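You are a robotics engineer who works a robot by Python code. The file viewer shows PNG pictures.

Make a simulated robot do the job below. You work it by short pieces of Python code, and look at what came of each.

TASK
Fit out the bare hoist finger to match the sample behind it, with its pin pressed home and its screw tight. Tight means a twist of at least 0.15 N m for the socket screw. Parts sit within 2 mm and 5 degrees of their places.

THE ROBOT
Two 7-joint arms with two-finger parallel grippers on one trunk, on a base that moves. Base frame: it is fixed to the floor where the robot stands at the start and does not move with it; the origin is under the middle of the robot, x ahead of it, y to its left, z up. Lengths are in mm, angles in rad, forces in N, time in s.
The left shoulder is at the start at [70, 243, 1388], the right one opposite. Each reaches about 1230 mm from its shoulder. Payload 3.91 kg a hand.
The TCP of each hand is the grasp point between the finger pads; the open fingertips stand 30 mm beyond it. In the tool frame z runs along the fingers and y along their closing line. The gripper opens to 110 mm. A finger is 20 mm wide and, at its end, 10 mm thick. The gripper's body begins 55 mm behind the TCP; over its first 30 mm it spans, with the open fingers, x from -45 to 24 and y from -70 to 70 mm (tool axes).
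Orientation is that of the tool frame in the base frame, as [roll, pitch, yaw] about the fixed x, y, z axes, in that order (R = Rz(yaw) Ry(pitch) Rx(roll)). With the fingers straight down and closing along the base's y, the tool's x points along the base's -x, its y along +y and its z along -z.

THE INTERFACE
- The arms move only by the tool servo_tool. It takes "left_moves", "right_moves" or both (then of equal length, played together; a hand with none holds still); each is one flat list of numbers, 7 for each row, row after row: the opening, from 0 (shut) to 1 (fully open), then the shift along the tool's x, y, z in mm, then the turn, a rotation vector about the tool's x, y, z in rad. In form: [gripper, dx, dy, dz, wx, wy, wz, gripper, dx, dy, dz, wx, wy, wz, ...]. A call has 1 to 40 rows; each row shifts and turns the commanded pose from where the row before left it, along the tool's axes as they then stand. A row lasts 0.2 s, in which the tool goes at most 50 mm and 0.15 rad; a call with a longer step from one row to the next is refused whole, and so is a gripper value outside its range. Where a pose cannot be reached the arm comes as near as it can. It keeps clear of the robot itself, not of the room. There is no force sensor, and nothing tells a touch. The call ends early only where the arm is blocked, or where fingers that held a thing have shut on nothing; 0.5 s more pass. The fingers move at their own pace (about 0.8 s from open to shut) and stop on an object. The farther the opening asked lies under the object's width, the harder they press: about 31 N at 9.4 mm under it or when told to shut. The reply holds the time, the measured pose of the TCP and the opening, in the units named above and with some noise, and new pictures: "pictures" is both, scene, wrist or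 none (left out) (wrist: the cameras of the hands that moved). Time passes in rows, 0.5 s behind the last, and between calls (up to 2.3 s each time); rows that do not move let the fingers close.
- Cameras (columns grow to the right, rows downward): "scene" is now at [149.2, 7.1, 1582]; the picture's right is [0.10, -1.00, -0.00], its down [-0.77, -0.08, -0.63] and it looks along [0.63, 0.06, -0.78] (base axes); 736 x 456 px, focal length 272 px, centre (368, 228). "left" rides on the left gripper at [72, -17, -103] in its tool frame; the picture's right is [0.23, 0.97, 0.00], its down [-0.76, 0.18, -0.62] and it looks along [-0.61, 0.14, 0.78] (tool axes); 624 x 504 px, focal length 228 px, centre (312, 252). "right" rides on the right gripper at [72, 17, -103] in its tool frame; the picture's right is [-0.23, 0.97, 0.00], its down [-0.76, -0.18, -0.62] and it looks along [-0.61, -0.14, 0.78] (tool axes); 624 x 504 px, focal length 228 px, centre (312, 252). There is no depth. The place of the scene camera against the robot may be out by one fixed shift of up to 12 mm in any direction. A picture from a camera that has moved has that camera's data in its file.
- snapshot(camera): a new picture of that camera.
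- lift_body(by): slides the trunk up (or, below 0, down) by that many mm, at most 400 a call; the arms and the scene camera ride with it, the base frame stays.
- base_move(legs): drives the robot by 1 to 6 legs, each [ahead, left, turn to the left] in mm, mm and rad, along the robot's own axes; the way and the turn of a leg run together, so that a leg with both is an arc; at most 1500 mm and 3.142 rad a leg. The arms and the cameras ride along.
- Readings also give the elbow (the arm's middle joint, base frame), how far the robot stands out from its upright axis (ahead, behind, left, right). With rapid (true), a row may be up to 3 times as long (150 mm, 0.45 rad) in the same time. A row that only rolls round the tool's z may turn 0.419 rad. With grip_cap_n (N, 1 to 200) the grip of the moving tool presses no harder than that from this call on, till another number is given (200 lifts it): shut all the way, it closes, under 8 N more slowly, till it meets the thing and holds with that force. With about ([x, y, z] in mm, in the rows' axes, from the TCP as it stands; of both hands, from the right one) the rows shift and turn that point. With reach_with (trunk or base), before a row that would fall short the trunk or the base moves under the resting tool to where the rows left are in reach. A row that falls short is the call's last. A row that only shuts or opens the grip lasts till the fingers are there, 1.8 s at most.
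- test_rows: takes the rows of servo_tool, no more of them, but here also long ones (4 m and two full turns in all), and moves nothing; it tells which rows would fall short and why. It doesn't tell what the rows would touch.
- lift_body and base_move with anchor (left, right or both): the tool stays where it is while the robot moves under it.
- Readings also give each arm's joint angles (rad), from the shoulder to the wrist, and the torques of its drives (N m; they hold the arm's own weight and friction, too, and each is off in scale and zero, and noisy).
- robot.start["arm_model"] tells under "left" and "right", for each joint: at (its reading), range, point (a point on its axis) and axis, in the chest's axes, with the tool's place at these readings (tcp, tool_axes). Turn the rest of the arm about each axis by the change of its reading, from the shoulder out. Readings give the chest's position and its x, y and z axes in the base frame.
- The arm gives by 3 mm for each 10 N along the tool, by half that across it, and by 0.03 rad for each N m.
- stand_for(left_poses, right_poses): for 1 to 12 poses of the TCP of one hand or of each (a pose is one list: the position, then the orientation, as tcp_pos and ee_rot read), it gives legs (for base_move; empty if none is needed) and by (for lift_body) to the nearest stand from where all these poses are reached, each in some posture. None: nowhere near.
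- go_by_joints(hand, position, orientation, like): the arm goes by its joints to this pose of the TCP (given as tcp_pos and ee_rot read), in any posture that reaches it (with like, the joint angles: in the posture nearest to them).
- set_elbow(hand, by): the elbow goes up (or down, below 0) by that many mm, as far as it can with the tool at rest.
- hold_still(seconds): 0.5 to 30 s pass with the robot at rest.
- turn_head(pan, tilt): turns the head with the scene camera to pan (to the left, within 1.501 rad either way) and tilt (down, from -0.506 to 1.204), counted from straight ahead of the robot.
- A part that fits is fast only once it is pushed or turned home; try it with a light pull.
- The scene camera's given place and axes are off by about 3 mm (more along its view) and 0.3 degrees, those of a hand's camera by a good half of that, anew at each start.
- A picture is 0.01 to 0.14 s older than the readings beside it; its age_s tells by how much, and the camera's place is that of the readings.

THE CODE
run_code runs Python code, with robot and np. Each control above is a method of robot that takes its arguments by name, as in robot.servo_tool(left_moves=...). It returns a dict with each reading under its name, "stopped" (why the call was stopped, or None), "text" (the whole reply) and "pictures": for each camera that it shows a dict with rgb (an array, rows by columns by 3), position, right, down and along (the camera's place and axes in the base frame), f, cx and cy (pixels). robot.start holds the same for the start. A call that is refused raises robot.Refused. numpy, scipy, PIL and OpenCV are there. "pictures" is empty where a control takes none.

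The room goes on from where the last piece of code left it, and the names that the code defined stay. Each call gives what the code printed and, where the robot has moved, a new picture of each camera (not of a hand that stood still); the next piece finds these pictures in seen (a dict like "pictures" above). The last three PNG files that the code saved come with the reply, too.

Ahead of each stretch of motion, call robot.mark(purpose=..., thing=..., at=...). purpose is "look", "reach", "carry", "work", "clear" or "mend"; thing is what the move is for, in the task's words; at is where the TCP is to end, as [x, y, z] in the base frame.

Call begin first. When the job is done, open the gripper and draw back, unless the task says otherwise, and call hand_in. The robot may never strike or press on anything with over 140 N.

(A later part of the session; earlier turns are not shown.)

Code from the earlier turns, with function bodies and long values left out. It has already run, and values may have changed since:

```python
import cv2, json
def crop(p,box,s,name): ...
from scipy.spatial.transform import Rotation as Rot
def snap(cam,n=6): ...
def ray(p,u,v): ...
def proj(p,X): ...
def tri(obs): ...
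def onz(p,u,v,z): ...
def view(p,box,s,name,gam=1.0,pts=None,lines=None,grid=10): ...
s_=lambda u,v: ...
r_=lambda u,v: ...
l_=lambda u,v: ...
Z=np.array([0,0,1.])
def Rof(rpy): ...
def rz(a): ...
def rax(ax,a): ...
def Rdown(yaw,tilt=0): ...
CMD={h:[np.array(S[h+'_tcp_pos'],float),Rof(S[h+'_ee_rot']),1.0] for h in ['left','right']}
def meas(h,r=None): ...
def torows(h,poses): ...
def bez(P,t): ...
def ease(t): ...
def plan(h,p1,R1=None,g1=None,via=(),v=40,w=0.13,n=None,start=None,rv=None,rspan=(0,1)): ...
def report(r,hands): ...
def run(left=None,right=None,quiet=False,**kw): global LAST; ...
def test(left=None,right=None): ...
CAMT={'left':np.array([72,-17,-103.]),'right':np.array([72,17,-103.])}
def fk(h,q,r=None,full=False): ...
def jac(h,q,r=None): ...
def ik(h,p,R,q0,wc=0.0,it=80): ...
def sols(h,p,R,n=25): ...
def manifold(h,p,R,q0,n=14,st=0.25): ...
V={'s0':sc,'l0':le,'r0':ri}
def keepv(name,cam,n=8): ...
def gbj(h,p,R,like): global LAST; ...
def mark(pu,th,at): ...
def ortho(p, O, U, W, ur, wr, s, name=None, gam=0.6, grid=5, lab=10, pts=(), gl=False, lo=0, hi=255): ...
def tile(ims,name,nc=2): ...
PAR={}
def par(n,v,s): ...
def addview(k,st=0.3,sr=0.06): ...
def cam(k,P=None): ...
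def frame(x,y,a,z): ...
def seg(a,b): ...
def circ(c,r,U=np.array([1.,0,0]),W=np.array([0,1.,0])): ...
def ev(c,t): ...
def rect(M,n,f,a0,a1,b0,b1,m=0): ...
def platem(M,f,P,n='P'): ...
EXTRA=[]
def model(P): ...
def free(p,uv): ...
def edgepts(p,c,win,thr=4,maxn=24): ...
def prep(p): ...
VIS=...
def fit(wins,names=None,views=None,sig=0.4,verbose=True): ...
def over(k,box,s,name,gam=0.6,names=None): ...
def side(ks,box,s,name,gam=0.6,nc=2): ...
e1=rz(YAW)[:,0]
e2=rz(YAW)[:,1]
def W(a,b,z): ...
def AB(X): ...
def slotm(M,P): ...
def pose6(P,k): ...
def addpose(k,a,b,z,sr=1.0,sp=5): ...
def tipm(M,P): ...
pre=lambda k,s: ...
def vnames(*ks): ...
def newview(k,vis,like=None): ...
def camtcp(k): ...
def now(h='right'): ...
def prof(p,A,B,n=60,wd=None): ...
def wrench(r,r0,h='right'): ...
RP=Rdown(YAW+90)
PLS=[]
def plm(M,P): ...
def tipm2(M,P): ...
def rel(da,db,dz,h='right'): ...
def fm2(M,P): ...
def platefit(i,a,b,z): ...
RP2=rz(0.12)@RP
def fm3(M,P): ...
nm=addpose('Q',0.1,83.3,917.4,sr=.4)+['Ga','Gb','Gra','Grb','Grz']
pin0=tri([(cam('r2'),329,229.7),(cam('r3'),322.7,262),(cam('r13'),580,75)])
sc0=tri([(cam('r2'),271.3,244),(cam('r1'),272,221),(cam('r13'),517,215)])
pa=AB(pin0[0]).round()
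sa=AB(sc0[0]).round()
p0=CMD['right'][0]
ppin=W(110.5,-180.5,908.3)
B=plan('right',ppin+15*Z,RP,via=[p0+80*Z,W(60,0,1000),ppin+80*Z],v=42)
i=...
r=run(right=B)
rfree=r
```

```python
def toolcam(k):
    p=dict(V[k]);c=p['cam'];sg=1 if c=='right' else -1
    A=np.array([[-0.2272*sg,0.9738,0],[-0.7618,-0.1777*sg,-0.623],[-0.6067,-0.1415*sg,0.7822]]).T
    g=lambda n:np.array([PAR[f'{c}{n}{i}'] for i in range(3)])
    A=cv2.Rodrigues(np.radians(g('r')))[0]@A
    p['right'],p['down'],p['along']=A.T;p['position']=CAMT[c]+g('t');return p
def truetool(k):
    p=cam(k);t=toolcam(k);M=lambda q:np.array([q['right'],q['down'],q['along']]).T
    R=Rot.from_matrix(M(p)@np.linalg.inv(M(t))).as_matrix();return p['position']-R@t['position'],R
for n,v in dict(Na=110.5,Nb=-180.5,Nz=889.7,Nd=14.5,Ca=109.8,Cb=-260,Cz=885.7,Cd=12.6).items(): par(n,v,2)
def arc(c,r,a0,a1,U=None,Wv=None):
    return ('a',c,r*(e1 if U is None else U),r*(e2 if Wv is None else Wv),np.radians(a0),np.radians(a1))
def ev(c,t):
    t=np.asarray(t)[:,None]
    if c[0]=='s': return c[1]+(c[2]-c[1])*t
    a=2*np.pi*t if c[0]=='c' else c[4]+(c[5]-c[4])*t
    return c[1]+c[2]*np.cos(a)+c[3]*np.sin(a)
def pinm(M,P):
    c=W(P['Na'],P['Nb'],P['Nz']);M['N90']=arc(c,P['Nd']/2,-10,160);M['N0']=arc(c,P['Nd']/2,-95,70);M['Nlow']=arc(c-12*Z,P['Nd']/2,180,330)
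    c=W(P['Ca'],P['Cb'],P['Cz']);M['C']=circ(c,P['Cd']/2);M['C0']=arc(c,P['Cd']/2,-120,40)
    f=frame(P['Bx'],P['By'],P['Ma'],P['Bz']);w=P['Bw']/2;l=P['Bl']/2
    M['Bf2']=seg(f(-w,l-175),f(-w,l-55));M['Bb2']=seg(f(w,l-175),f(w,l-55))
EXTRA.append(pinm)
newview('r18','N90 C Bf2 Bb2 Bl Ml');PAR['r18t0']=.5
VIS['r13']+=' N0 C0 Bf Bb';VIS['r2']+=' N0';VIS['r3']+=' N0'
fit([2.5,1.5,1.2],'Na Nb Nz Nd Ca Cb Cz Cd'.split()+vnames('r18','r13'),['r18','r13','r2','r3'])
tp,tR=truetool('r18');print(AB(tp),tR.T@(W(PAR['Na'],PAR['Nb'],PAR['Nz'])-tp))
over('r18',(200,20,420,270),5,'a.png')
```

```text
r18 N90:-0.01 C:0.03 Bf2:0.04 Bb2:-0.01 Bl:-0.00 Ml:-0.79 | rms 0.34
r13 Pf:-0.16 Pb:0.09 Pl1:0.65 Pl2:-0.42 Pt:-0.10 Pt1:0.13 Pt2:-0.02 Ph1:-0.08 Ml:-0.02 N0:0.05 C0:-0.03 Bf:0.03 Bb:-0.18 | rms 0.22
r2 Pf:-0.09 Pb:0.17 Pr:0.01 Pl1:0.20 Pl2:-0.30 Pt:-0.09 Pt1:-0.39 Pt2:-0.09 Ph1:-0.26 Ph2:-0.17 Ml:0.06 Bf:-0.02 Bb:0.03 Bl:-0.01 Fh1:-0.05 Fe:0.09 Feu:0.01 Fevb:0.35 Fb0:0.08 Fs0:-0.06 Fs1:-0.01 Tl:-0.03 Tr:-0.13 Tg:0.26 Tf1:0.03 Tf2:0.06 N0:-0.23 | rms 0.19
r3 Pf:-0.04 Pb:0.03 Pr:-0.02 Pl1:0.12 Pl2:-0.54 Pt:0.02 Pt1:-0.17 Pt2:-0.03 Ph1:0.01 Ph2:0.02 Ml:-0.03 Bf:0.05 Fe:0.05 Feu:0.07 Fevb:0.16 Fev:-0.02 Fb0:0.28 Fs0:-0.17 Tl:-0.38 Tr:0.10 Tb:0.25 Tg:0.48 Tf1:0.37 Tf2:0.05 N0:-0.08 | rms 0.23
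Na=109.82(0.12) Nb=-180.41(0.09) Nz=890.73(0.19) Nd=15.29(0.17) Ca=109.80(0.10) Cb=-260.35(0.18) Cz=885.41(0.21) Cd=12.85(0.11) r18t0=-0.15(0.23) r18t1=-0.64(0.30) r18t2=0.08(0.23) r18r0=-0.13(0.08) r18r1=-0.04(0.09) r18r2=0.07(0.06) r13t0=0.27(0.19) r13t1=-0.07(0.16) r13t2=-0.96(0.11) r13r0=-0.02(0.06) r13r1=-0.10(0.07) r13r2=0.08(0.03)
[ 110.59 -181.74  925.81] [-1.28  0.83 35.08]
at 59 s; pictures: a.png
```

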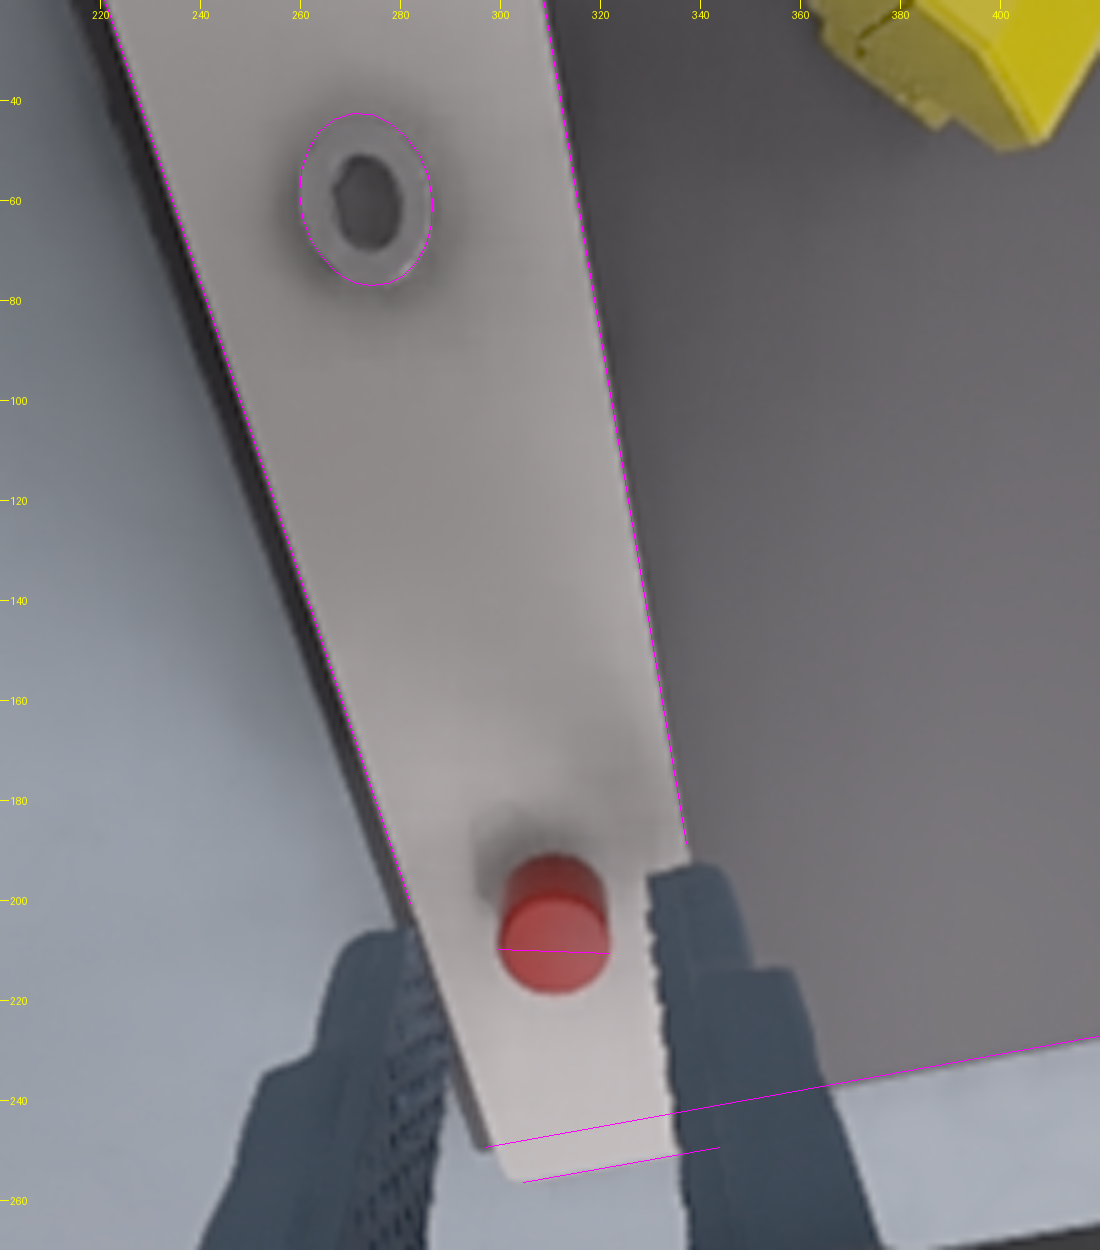

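```python
def over(k,box,s,name,gam=0.6,names=None):
    M=model(PAR);view(cam(k),box,s,name,gam,lines=[ev(M[n],np.linspace(0,1,24 if M[n][0]!='s' else 2)) for n in (names or VIS[k]).split()],grid=20)
ppin=rel(-0.6,1.0,-16.3)
r=run(right=plan('right',ppin,n=3)+[[ppin,RP,0.26],[ppin,RP,0]]);print(wrench(r,rfree));keepv('r19','right')
if 11<r['right_opening']<16.5:
    ph=W(0,51.3,907+39.6+32)
    mark('carry','red pin',W(0,51.3,946.6))
    up=[[ppin+z*Z,RP,0] for z in (4,12,22,34)]
    B=up+plan('right',ph,RP,0,via=[ppin+120*Z,W(40,20,1030),ph+30*Z],v=40,start=up[-1])
    for x in B: print(AB(x[0]))
    r=run(right=B);rfree=r;keepv('r20','right');keepv('l20','left')
    side(['r19','r20'],(250,140,370,260),5.5,'a.png')
    ortho(cam(V['l20']),W(0,1.48,0),-e2,Z,(-90,10),(900,970),12,'b.png',gam=0.7)
```

```text
right pos [ 825.  -136.5  907.4] err [ 0.29 -1.27  0.4 ] roterr deg [ 0.28  0.21 -0.14] open 14.7
   q [1.121, 0.993, -1.466, 1.583, 1.314, -1.297, -0.745] tau [56.51, 7.66, 11.89, 6.74, -0.6, -0.68, 0.59] elbow [404.6, -380.2, 1246.3]
t 60.9 stopped None
[ 5.78  1.54 -0.67 -0.35  0.94  0.06]
[ 109.9 -179.5  911. ]
[ 109.9 -179.5  919. ]
[ 109.9 -179.5  929. ]
[ 109.9 -179.5  941. ]
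[ 109.25 -177.66  954.03]
[ 106.47 -169.96  969.32]
[ 100.6  -154.17  984.5 ]
[  91.29 -130.04  997.63]
[  78.93  -99.43 1007.41]
[  64.49  -65.65 1013.24]
[  49.34  -32.56 1015.12]
[  34.92   -3.56 1013.54]
[  22.45   19.18 1009.26]
[  12.72   34.96 1003.22]
[  6.02  44.45 996.33]
[  2.11  49.19 989.45]
[  0.38  50.96 983.33]
[ -0.   51.3 978.6]
right pos [767.7 112.8 978.5] err [ 1.42 -0.83 -0.1 ] roterr deg [ 0.26  0.1  -0.08] open 14.7
   q [1.189, 0.787, -1.485, 1.854, 1.255, -1.463, -0.286] tau [60.14, 3.01, 10.95, 9.18, -0.33, -0.69, 0.61] elbow [491.9, -305.0, 1240.7]
t 64.8 stopped None
at 65 s; pictures: scene, right, a.png, b.png
```

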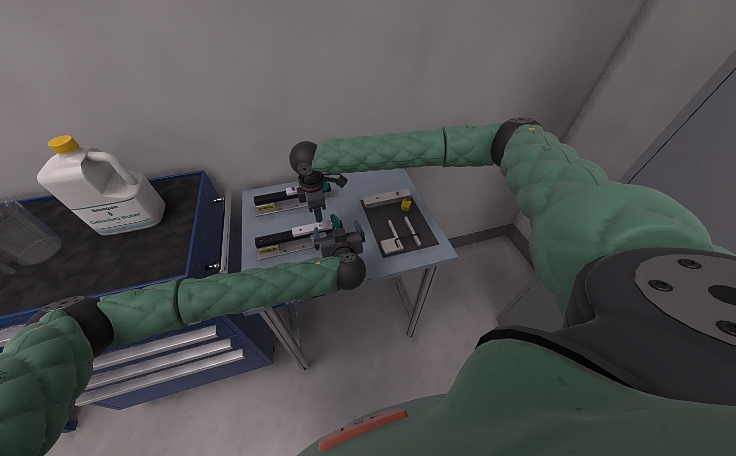

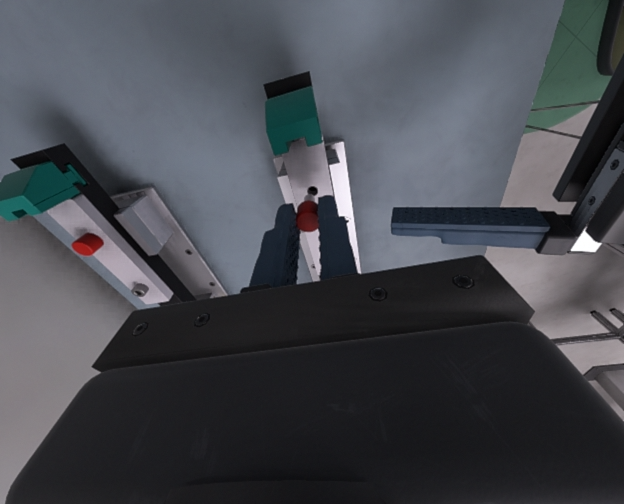

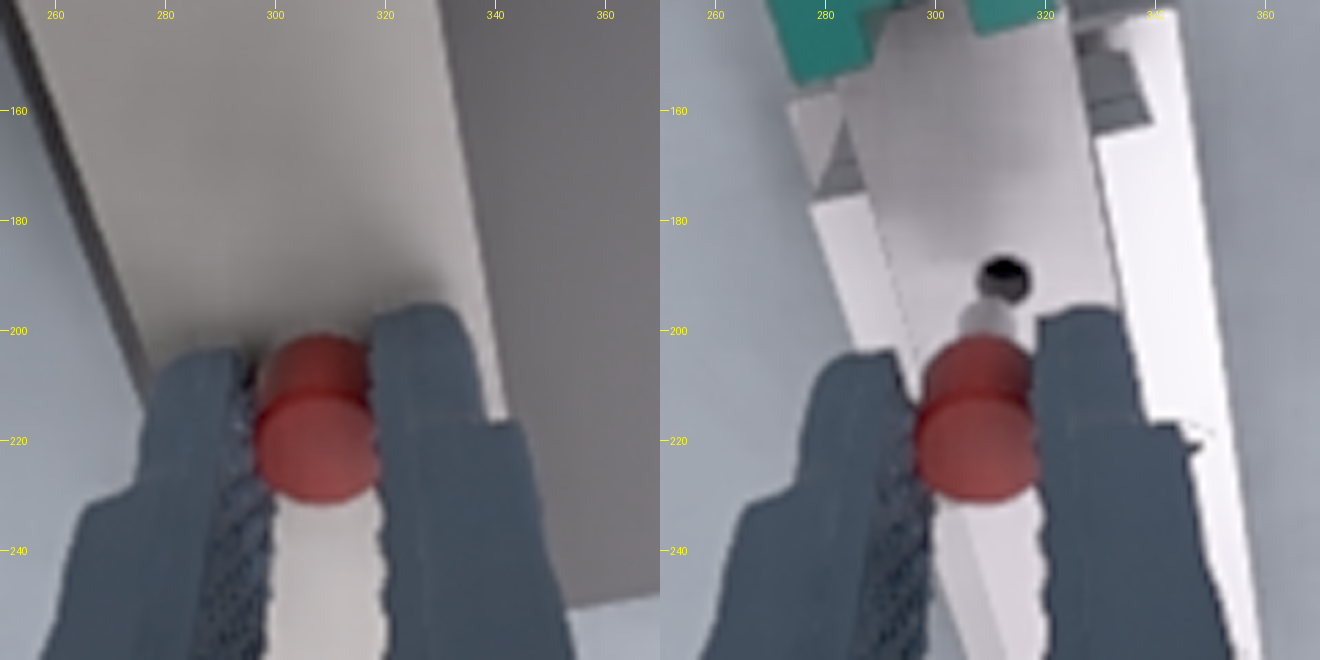

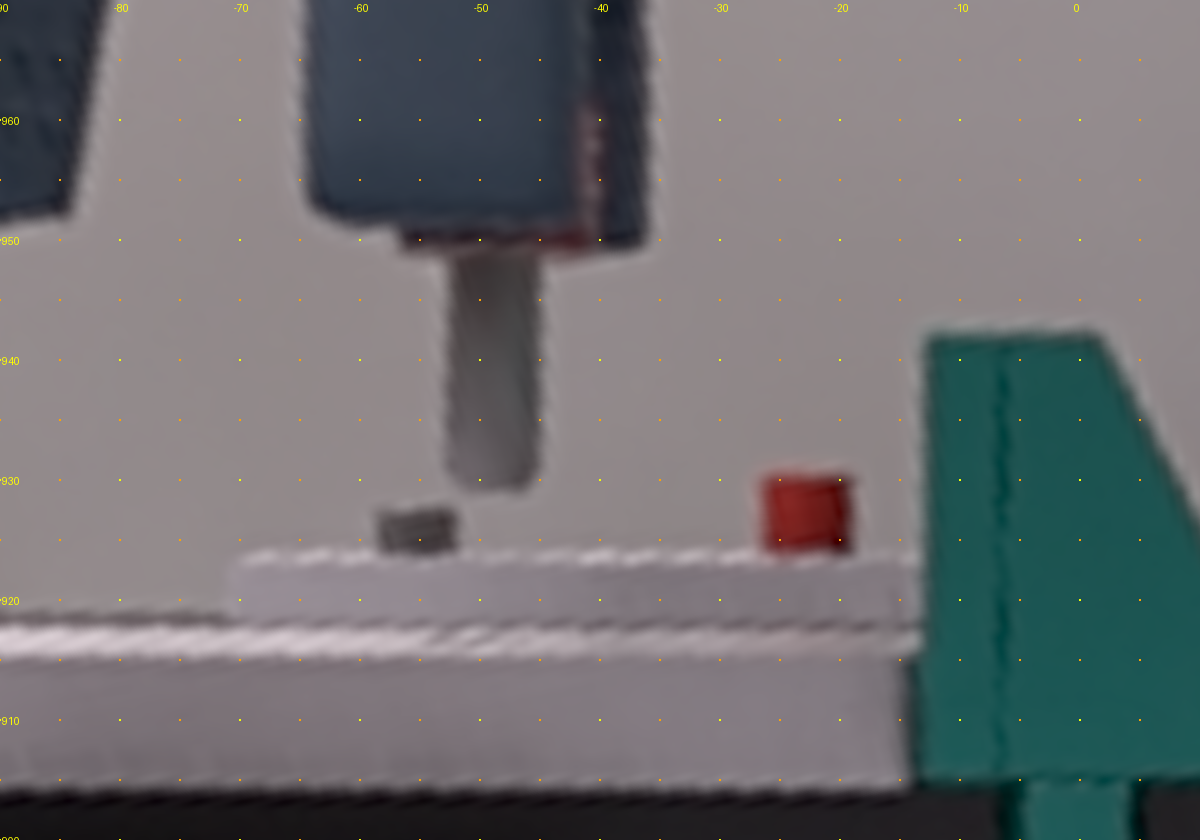

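```python
LC=cam('l16')['position'].copy()
def sil(f,r,z0,z1,C):
    A,B=f(0,0,z0),f(0,0,z1);ax=(B-A)/np.linalg.norm(B-A);n=np.cross(ax,A-C);n/=np.linalg.norm(n)
    return seg(A+r*n,B+r*n),seg(A-r*n,B-r*n)
par('Hsd',7.8,.5);par('Hh',12.5,.7);addpose('H',0,51,949.5)
def hm(M,P):
    f=pose6(P,'H');U=f(1,0)-f(0,0);Wv=f(0,1)-f(0,0)
    M['Hs0'],M['Hs1']=sil(f,P['Hsd']/2,-17,-2,LC);M['He']=seg(f(0,-2.5,-20),f(0,2.5,-20))
    M['Ht']=arc(f(0,0,P['Hh']),P['Nd']/2,20,140,U,Wv);M['Hl']=arc(f(0,0,0),P['Nd']/2,215,310,U,Wv)
EXTRA.append(hm)
def pinfit(i,a,b,z,q=True):
    nm=addpose('H',a,b,z,sr=.6)+['Hsd','Hh']+(['Qa','Qb'] if q else [])
    newview(f'r{i}','Ff00 Fb00 Fe'+pre('G','tf0 tf1 tg tg0 tg1')+(pre('Q','h1') if q else ''))
    newview(f'l{i}','Fu Fu2 Fev Ml'+pre('Q','ev'),'l17')
    fit([3,2,1.2],vnames(f'r{i}',f'l{i}'),[f'r{i}',f'l{i}'],verbose=False)
    tp,tR=truetool(f'r{i}');print('tool',AB(tp));PAR['Ha'],PAR['Hb']=AB(tp)[:2]+[0,0.0];PAR['Hz']=AB(tp)[2]-31
    VIS[f'r{i}']+=' Ht Hl';VIS[f'l{i}']+=' Hs0 Hs1 He'
    fit([2.5,1.5,1.2],nm+vnames(f'r{i}',f'l{i}'),[f'r{i}',f'l{i}'])
    print('pin end',AB(pose6(PAR,'H')(0,0,-20)),'plate hole',AB(pose6(PAR,'Q')(0,-PAR['Ph'])),'finger hole',AB(frame(PAR['Fx'],PAR['Fy'],PAR['Fa'],PAR['Fz'])(0,PAR['Fb1'])))
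    over(f'r{i}',(240,60,380,250),6,'a.png');over(f'l{i}',(280,95,480,215),6,'b.png')
    del VIS[f'r{i}'],VIS[f'l{i}']
pinfit(20,1,50.5,949.8)
```

```text
tool [  2.07  50.07 980.05]
r20 Ff00:-0.08 Fb00:-0.14 Fe:-0.00 Gtf0:0.11 Gtf1:0.08 Gtg:-0.26 Gtg0:0.26 Gtg1:0.20 Qh1:-0.18 Ht:-0.01 Hl:0.14 | rms 0.25
l20 Fu:-0.05 Fu2:0.02 Fev:-0.05 Ml:-0.02 Qev:-0.07 Hs0:-0.06 Hs1:-0.06 He:0.18 | rms 0.13
Ha=2.09(0.19) Hb=50.27(0.13) Hz=949.58(0.23) Hra=0.55(0.47) Hrb=0.30(0.57) Hrz=0.00(0.60) Hsd=7.67(0.16) Hh=13.26(0.24) Qa=-0.26(0.16) Qb=83.16(0.20) r20t0=0.68(0.26) r20t1=-1.00(0.27) r20t2=0.53(0.29) r20r0=-0.04(0.09) r20r1=-0.12(0.09) r20r2=0.04(0.09) l20t0=0.27(0.28) l20t1=-0.41(0.29) l20t2=0.65(0.30) l20r0=-0.12(0.03) l20r1=-0.04(0.08) l20r2=-0.00(0.07)
pin end [  1.99  50.46 929.58] plate hole [ -0.35  51.15 917.33] finger hole [  0.07  51.26 907.29]
at 65 s; pictures: a.png, b.png
```

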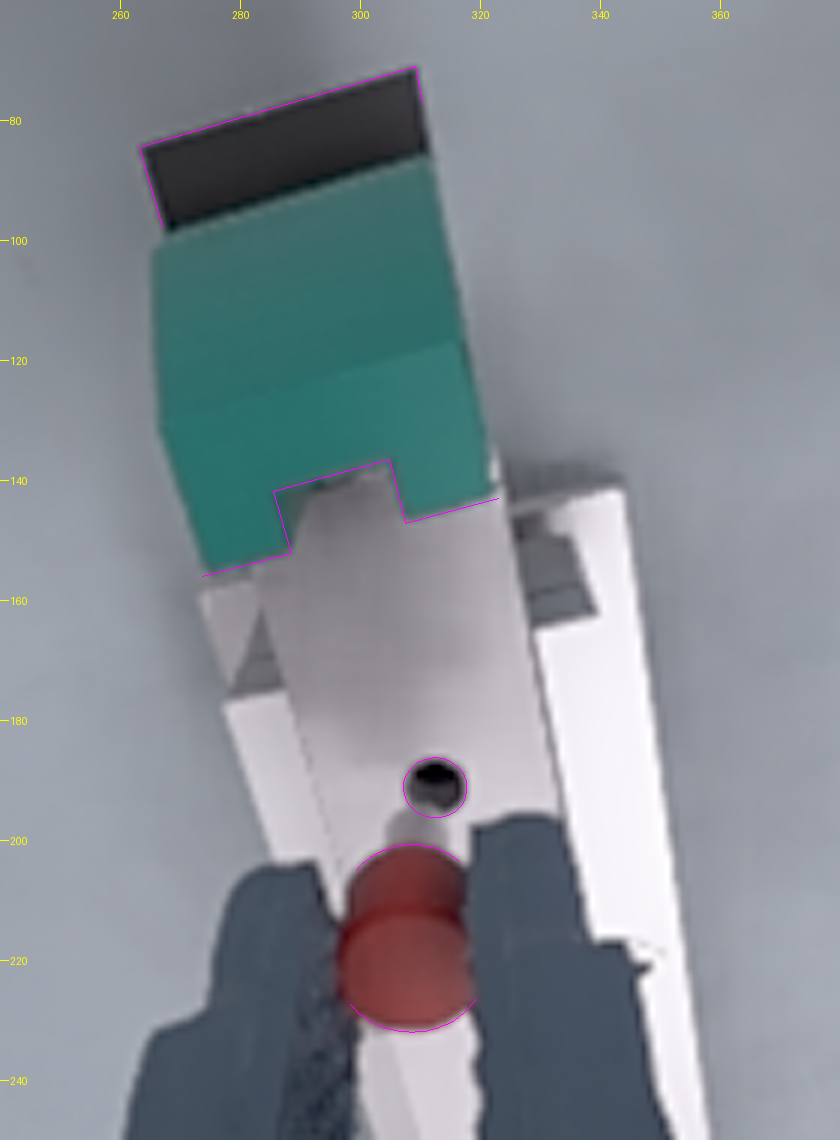

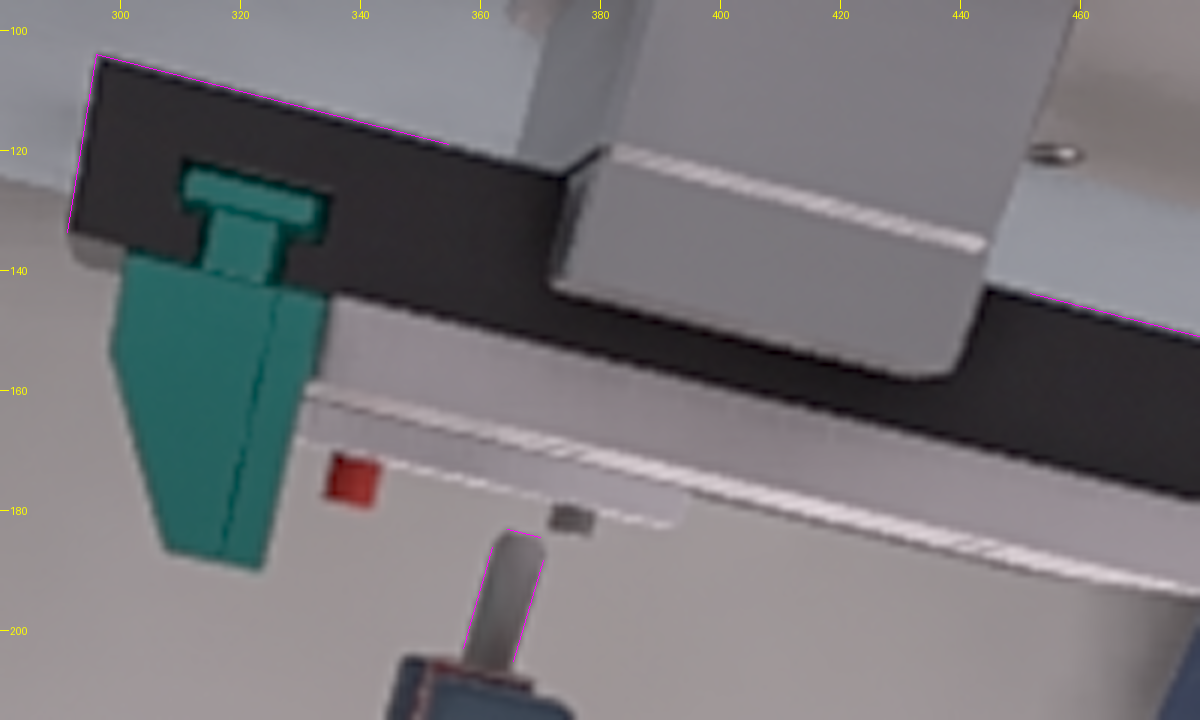

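```python
RP3=rax(e1,-0.25)@rax(e2,-0.1)@RP
r=run(right=plan('right',rel(-2.2,0.9,-10.5),RP3,n=3));rfree=r;keepv('r21','right');keepv('l21','left')
pinfit(21,0,51,939.5,q=False)
```

```text
right pos [765.1 115.4 969.4] err [0.77 0.42 1.3 ] roterr deg [-0.21 -0.   -0.08] open 14.7
   q [1.18, 0.78, -1.494, 1.85, 1.237, -1.463, -0.278] tau [58.63, 3.15, 11.7, 9.42, -0.41, -0.71, 0.64] elbow [487.1, -299.1, 1237.5]
t 65.7 stopped None
tool [ -0.25  52.13 969.6 ]
r21 Ff00:-0.04 Fb00:0.02 Fe:-0.01 Gtf0:0.47 Gtf1:-0.07 Gtg:-0.21 Gtg0:0.57 Gtg1:-0.73 Ht:0.03 Hl:0.06 | rms 0.30
l21 Fu:-0.05 Fu2:0.03 Fev:-0.02 Ml:0.01 Qev:0.01 Hs0:0.00 Hs1:-0.02 He:0.09 | rms 0.15
Ha=0.11(0.19) Hb=52.17(0.13) Hz=938.34(0.30) Hra=-0.14(0.49) Hrb=0.04(0.57) Hrz=0.00(0.60) Hsd=7.73(0.16) Hh=13.42(0.24) r21t0=0.64(0.26) r21t1=-1.50(0.25) r21t2=0.62(0.27) r21r0=-0.05(0.09) r21r1=-0.01(0.09) r21r2=-0.01(0.09) l21t0=0.20(0.18) l21t1=-0.47(0.29) l21t2=0.70(0.29) l21r0=-0.12(0.03) l21r1=-0.04(0.08) l21r2=-0.01(0.07)
pin end [  0.1   52.12 918.34] plate hole [ -0.35  51.15 917.33] finger hole [  0.07  51.26 907.29]
at 66 s; pictures: scene, right, a.png, b.png
```

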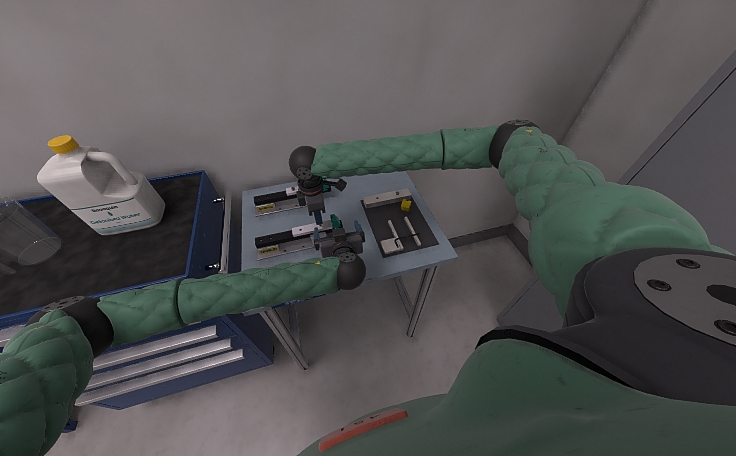

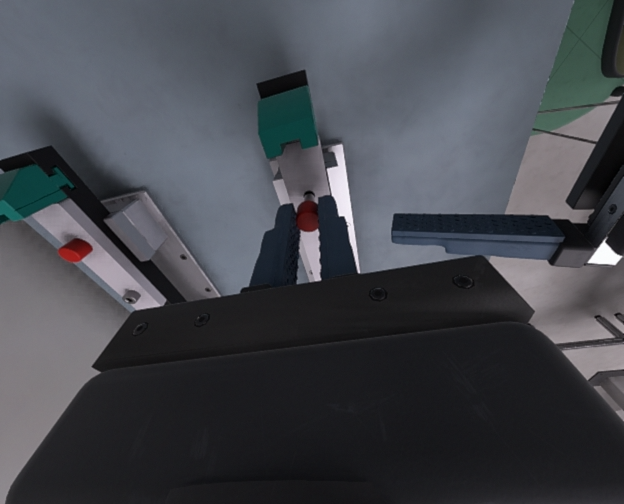

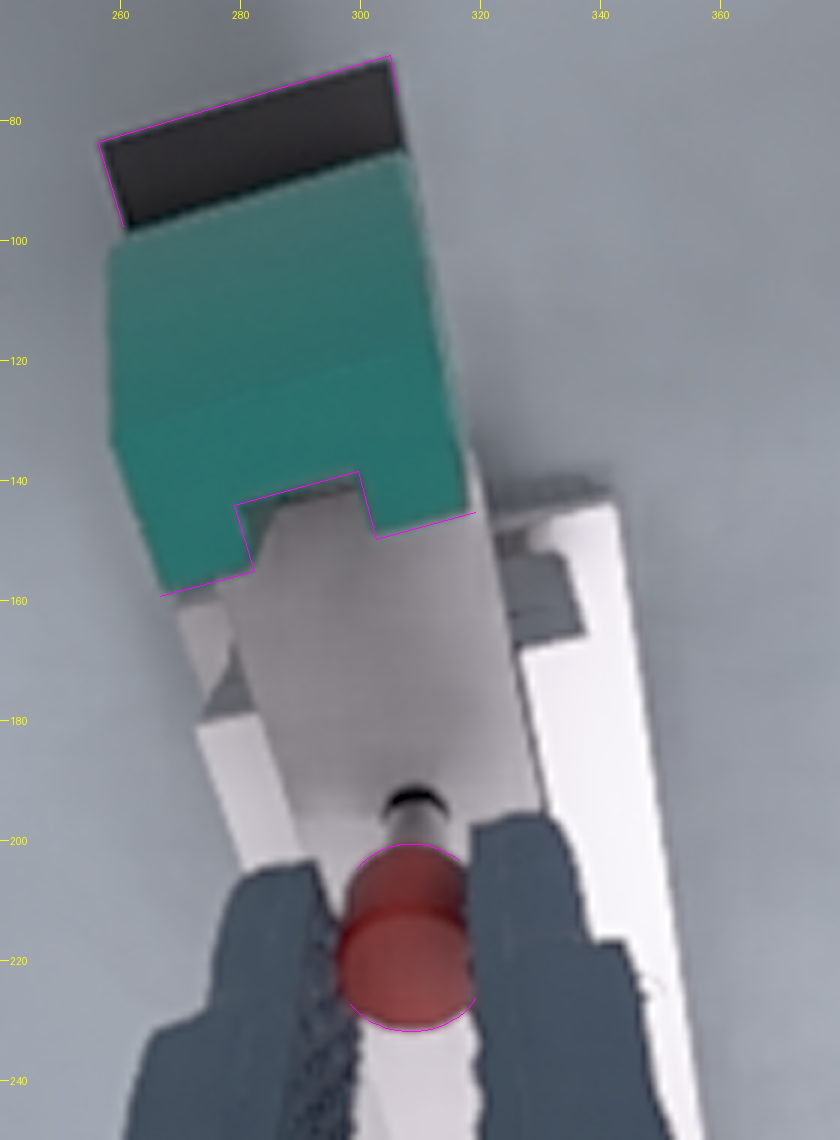

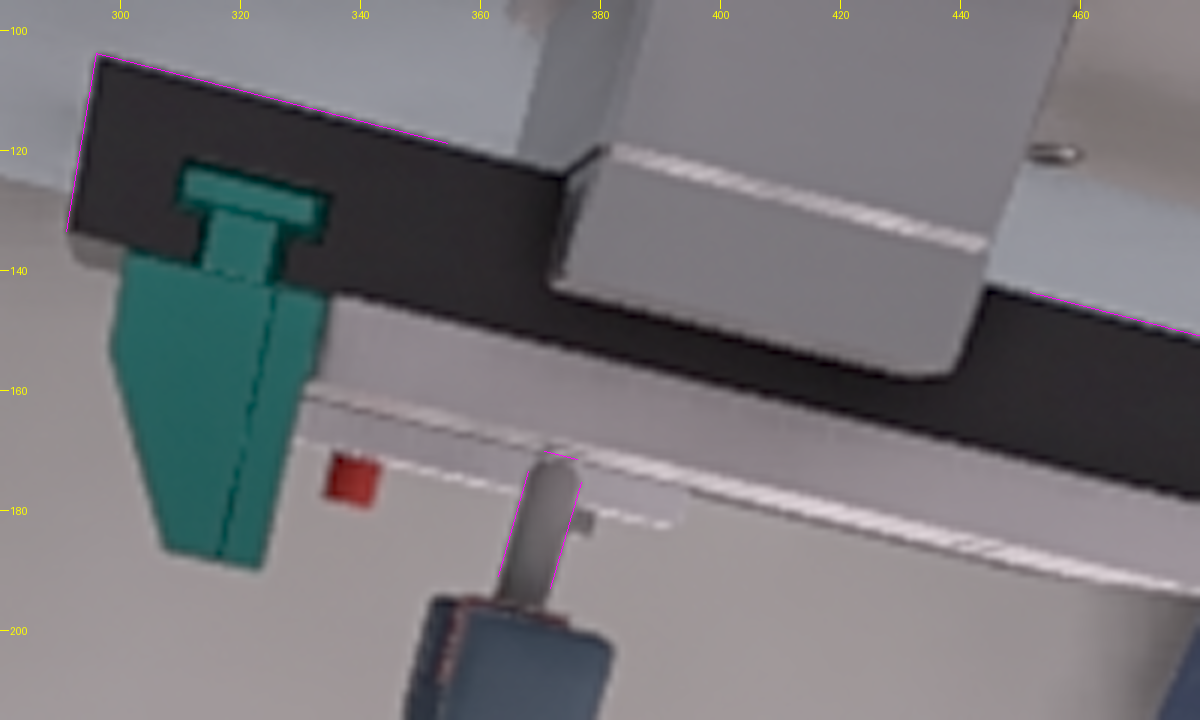

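```python
mark('work','red pin',rel(0,-0.8,-21))
z0=CMD['right'][0][2]
r=run(right=[[rel(-0.1,-0.8,dz),RP3,0] for dz in (-0.3,-2.5,-6,-10,-13.5)]);w=wrench(r,rfree);print(w)
if abs(w[2])<7:
    r=run(right=[[rel(0,0,dz),RP3,0] for dz in (-3,-6,-8.5)]);w=wrench(r,rfree);print(w)
keepv('r22','right');keepv('l22','left')
def lview(i,b0,b1,z0=900,z1=960,s=14,name='a.png',a=0):
    k=f'l{i}';newview(k,'Fu Fu2 Fev Ml Gtop','l21');fit([2.5,1.2],vnames(k),[k],verbose=False);del VIS[k]
    return ortho(cam(k),W(a,0,0),-e2,Z,(-b1,-b0),(z0,z1),s,name,gam=0.7)
lview(22,10,90)
```

```text
right pos [765.9 111.6 956.4] err [ 1.84 -2.62  1.8 ] roterr deg [-0.17 -0.07  0.03] open 14.6
   q [1.166, 0.778, -1.497, 1.84, 1.222, -1.445, -0.284] tau [55.28, 3.02, 9.45, 8.91, -0.08, -1.1, 0.64] elbow [486.6, -296.1, 1230.3]
t 67.2 stopped None
[-0.29  0.35 -3.85 -0.35  0.37 -0.01]
right pos [765.5 112.7 952.2] err [ 1.44 -1.52  6.1 ] roterr deg [-0.11 -0.08 -0.08] open 14.6
   q [1.161, 0.775, -1.499, 1.833, 1.215, -1.442, -0.286] tau [48.65, 1.74, 6.54, 7.12, -0.09, -0.67, 0.59] elbow [490.2, -295.9, 1229.4]
t 67.9 stopped None
[  2.04   2.94 -12.97  -0.42   0.67   0.04]
at 68 s; pictures: scene, right, a.png
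```

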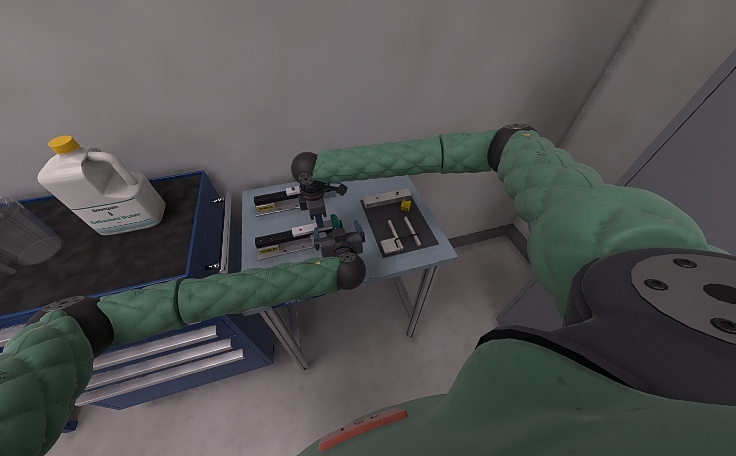

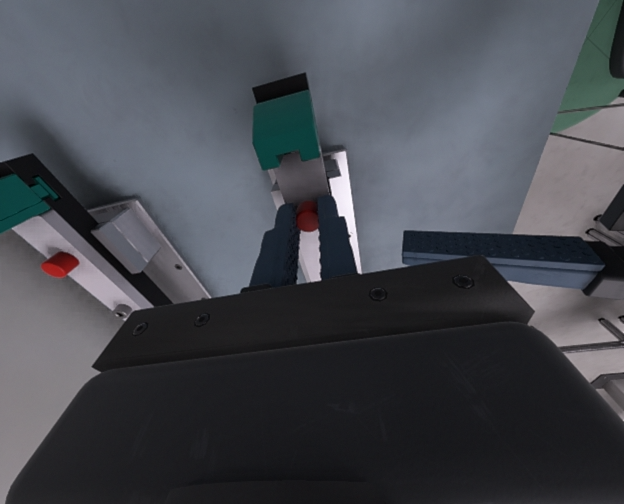

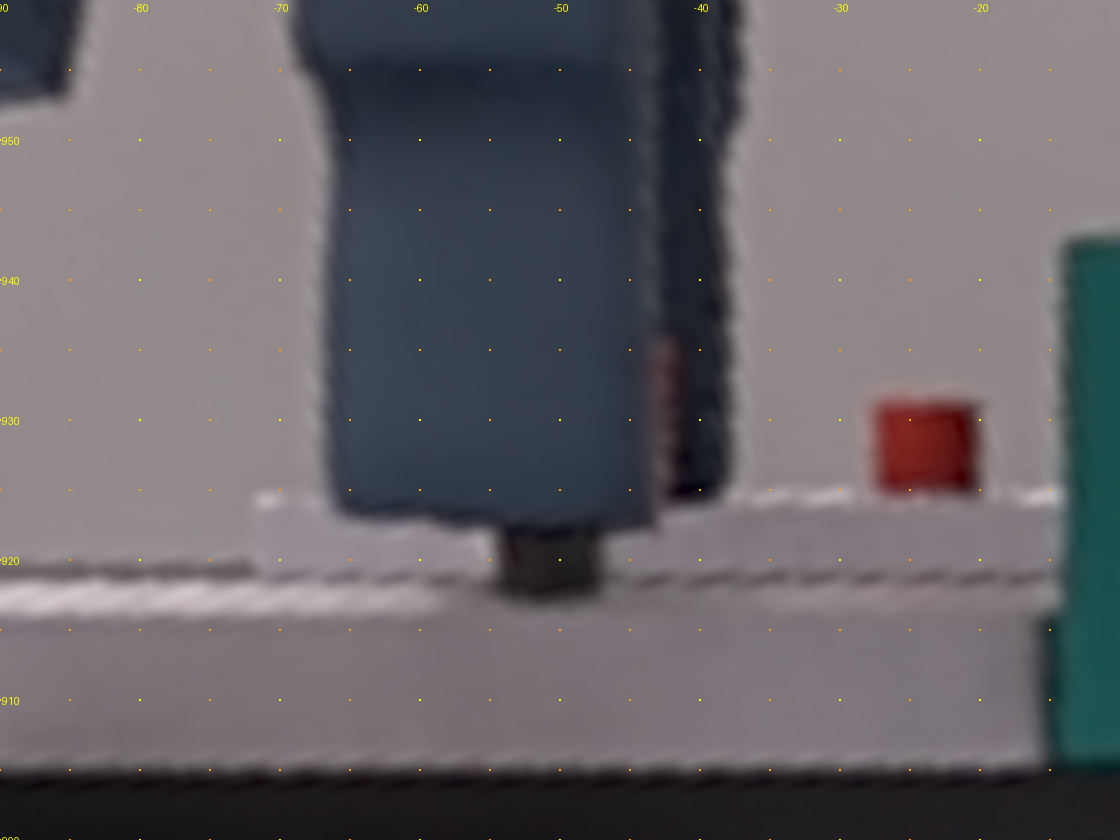

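```python
r=run(right=[[rel(0,0,dz),RP3,0] for dz in (-3,-6,-9)]);w=wrench(r,rfree);print(w)
keepv('r23','right');keepv('l23','left');lview(23,10,90);side(['r22','r23'],(270,170,350,250),7,'b.png')
```

```text
right pos [764.6 114.3 947.2] err [ 0.54  0.08 10.1 ] roterr deg [-0.2   0.05  0.03] open 14.7
   q [1.154, 0.771, -1.499, 1.824, 1.211, -1.438, -0.291] tau [38.04, 1.93, 1.86, 5.68, -0.16, -0.2, 0.59] elbow [489.4, -294.7, 1223.8]
t 68.9 stopped None
[  0.82   2.32 -25.33   0.14   0.23   0.05]
at 69 s; pictures: scene, right, a.png, b.png
```

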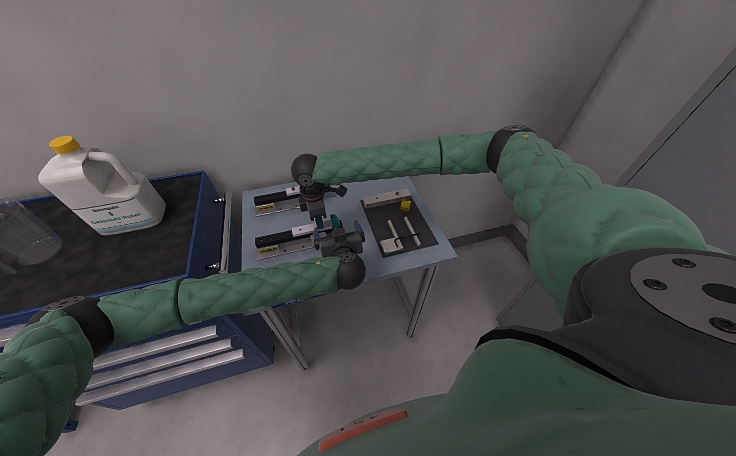

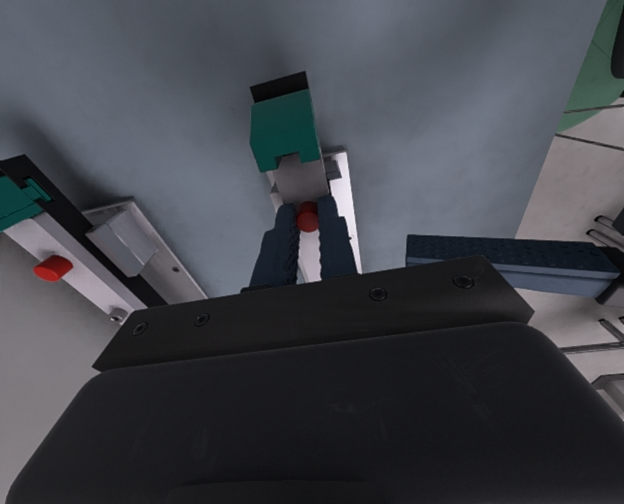

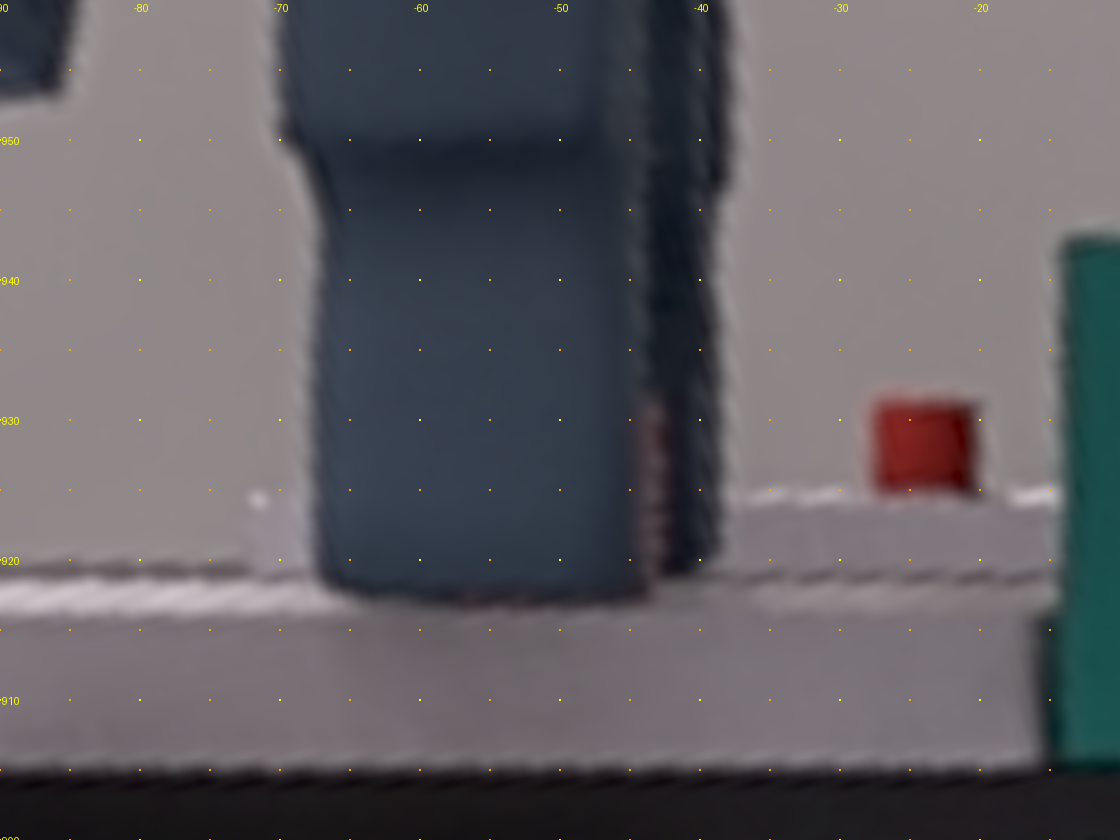

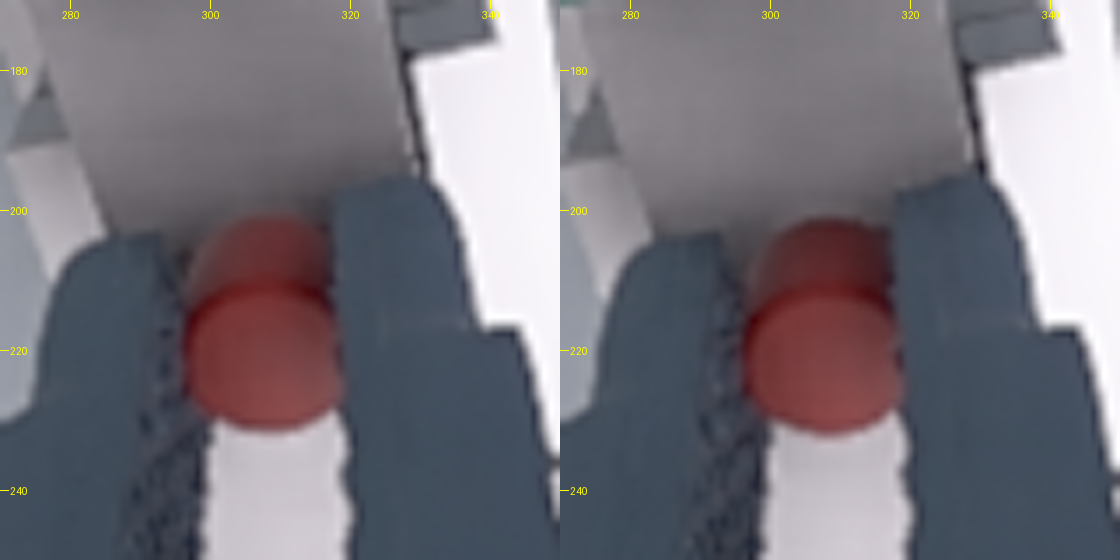

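```python
print(CMD['right'][0][2])
r=run(right=[[rel(0,0,dz),RP3,0] for dz in (5,9,11.5)]);w=wrench(r,rfree);print(w)
keepv('r24','right');keepv('l24','left');tile([lview(23,30,72,910,940,15,None),lview(24,30,72,910,940,15,None)],'a.png')
```

```text
937.1
right pos [764.6 114.2 947.2] err [ 0.54 -0.02 -1.4 ] roterr deg [-0.07 -0.15  0.09] open 14.6
   q [1.154, 0.775, -1.497, 1.833, 1.211, -1.438, -0.286] tau [61.22, 4.45, 12.16, 10.35, 0.31, -1.83, 0.58] elbow [484.9, -298.5, 1224.8]
t 69.7 stopped None
[-1.8  -2.32  5.16 -0.44  0.68  0.05]
at 70 s; pictures: scene, a.png
```

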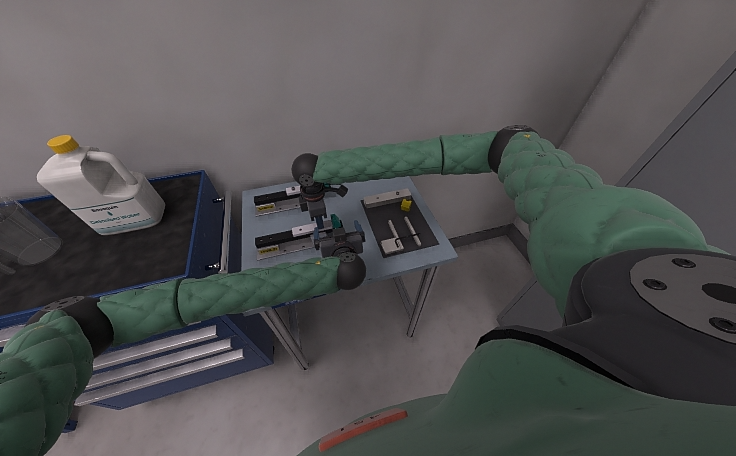

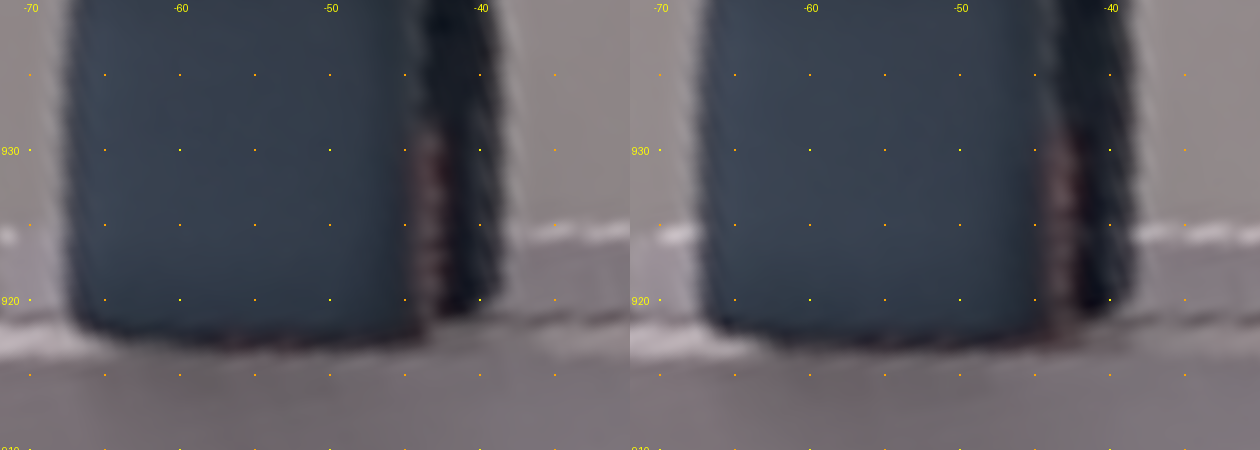

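```python
tp,tR=truetool('r2')
im1=ortho(cam('l2'),tp+tR@[0,17,0],tR[:,0],-tR[:,2],(-90,140),(-40,180),3,gam=0.5,grid=10,lab=20)
lp,lR=truetool('l23')
im2=ortho(cam(V['r12']),W(0,0,1000),-e2,e1,(-140,100),(-200,20),3,gam=0.5,grid=10,lab=20)
tile([im1,im2],'a.png')
for x in [(-45,70,-55),(-45,-70,-55),(-57,70,-85),(-10,70,30),(-10,70,-55)]: print(x,AB(lp+lR@np.array(x)))
```

```text
(-45, 70, -55) [-115.99   78.84 1025.28]
(-45, -70, -55) [-122.82  -60.99 1025.03]
(-57, 70, -85) [-140.42   80.   1046.38]
(-10, 70, 30) [-47.07  75.58 964.53]
(-10, 70, -55) [-127.36   79.45  992.18]
at 70 s; pictures: a.png
```

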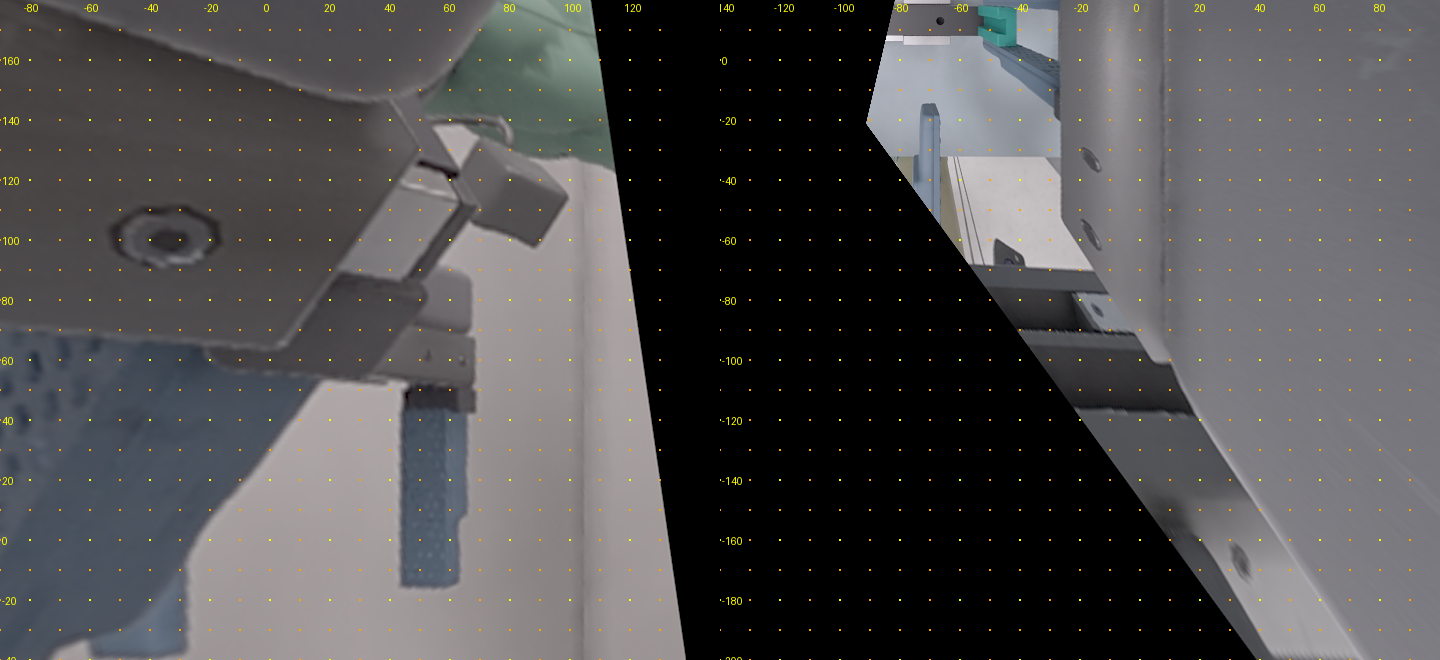

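```python
mark('clear','red pin',rel(0,0,40))
p0=rel(0,0,-2)
r=run(right=[[p0,RP3,0],[p0,RP3,0.24]],quiet=True)
ps=W(109.6,-260.0,907.0);RS=Rdown(192)
mark('reach','socket screw',ps)
B=plan('right',ps+13*Z,RS,via=[p0+90*Z,W(70,0,1020),ps+90*Z],v=42,w=0.149,rspan=(0.1,0.95))
t=test(right=B);print(len(B))
if 'short' not in t['text']:
    r=run(right=B);rfree=r;keepv('r25','right');keepv('l25','left')
    lview(25,-25,145,895,950,8,'b.png')
    newview('r25','Bf2 Bb2');over('r25',(100,100,500,290),3.5,'a.png',names='Bf Bb Bl Br C N0 Mr')
```

```text
every row is in reach
21
right pos [ 808.4 -214.8  920.7] err [ 1.06 -0.97  0.7 ] roterr deg [ 0.31  0.07 -0.03] open 26.7
   q [1.21, 1.093, -1.583, 1.576, 1.393, -1.236, -2.838] tau [52.41, 8.61, 11.27, 6.26, -0.41, -0.82, 0.68] elbow [369.3, -409.8, 1286.9]
t 75.9 stopped None
at 76 s; pictures: scene, right, b.png, a.png
```

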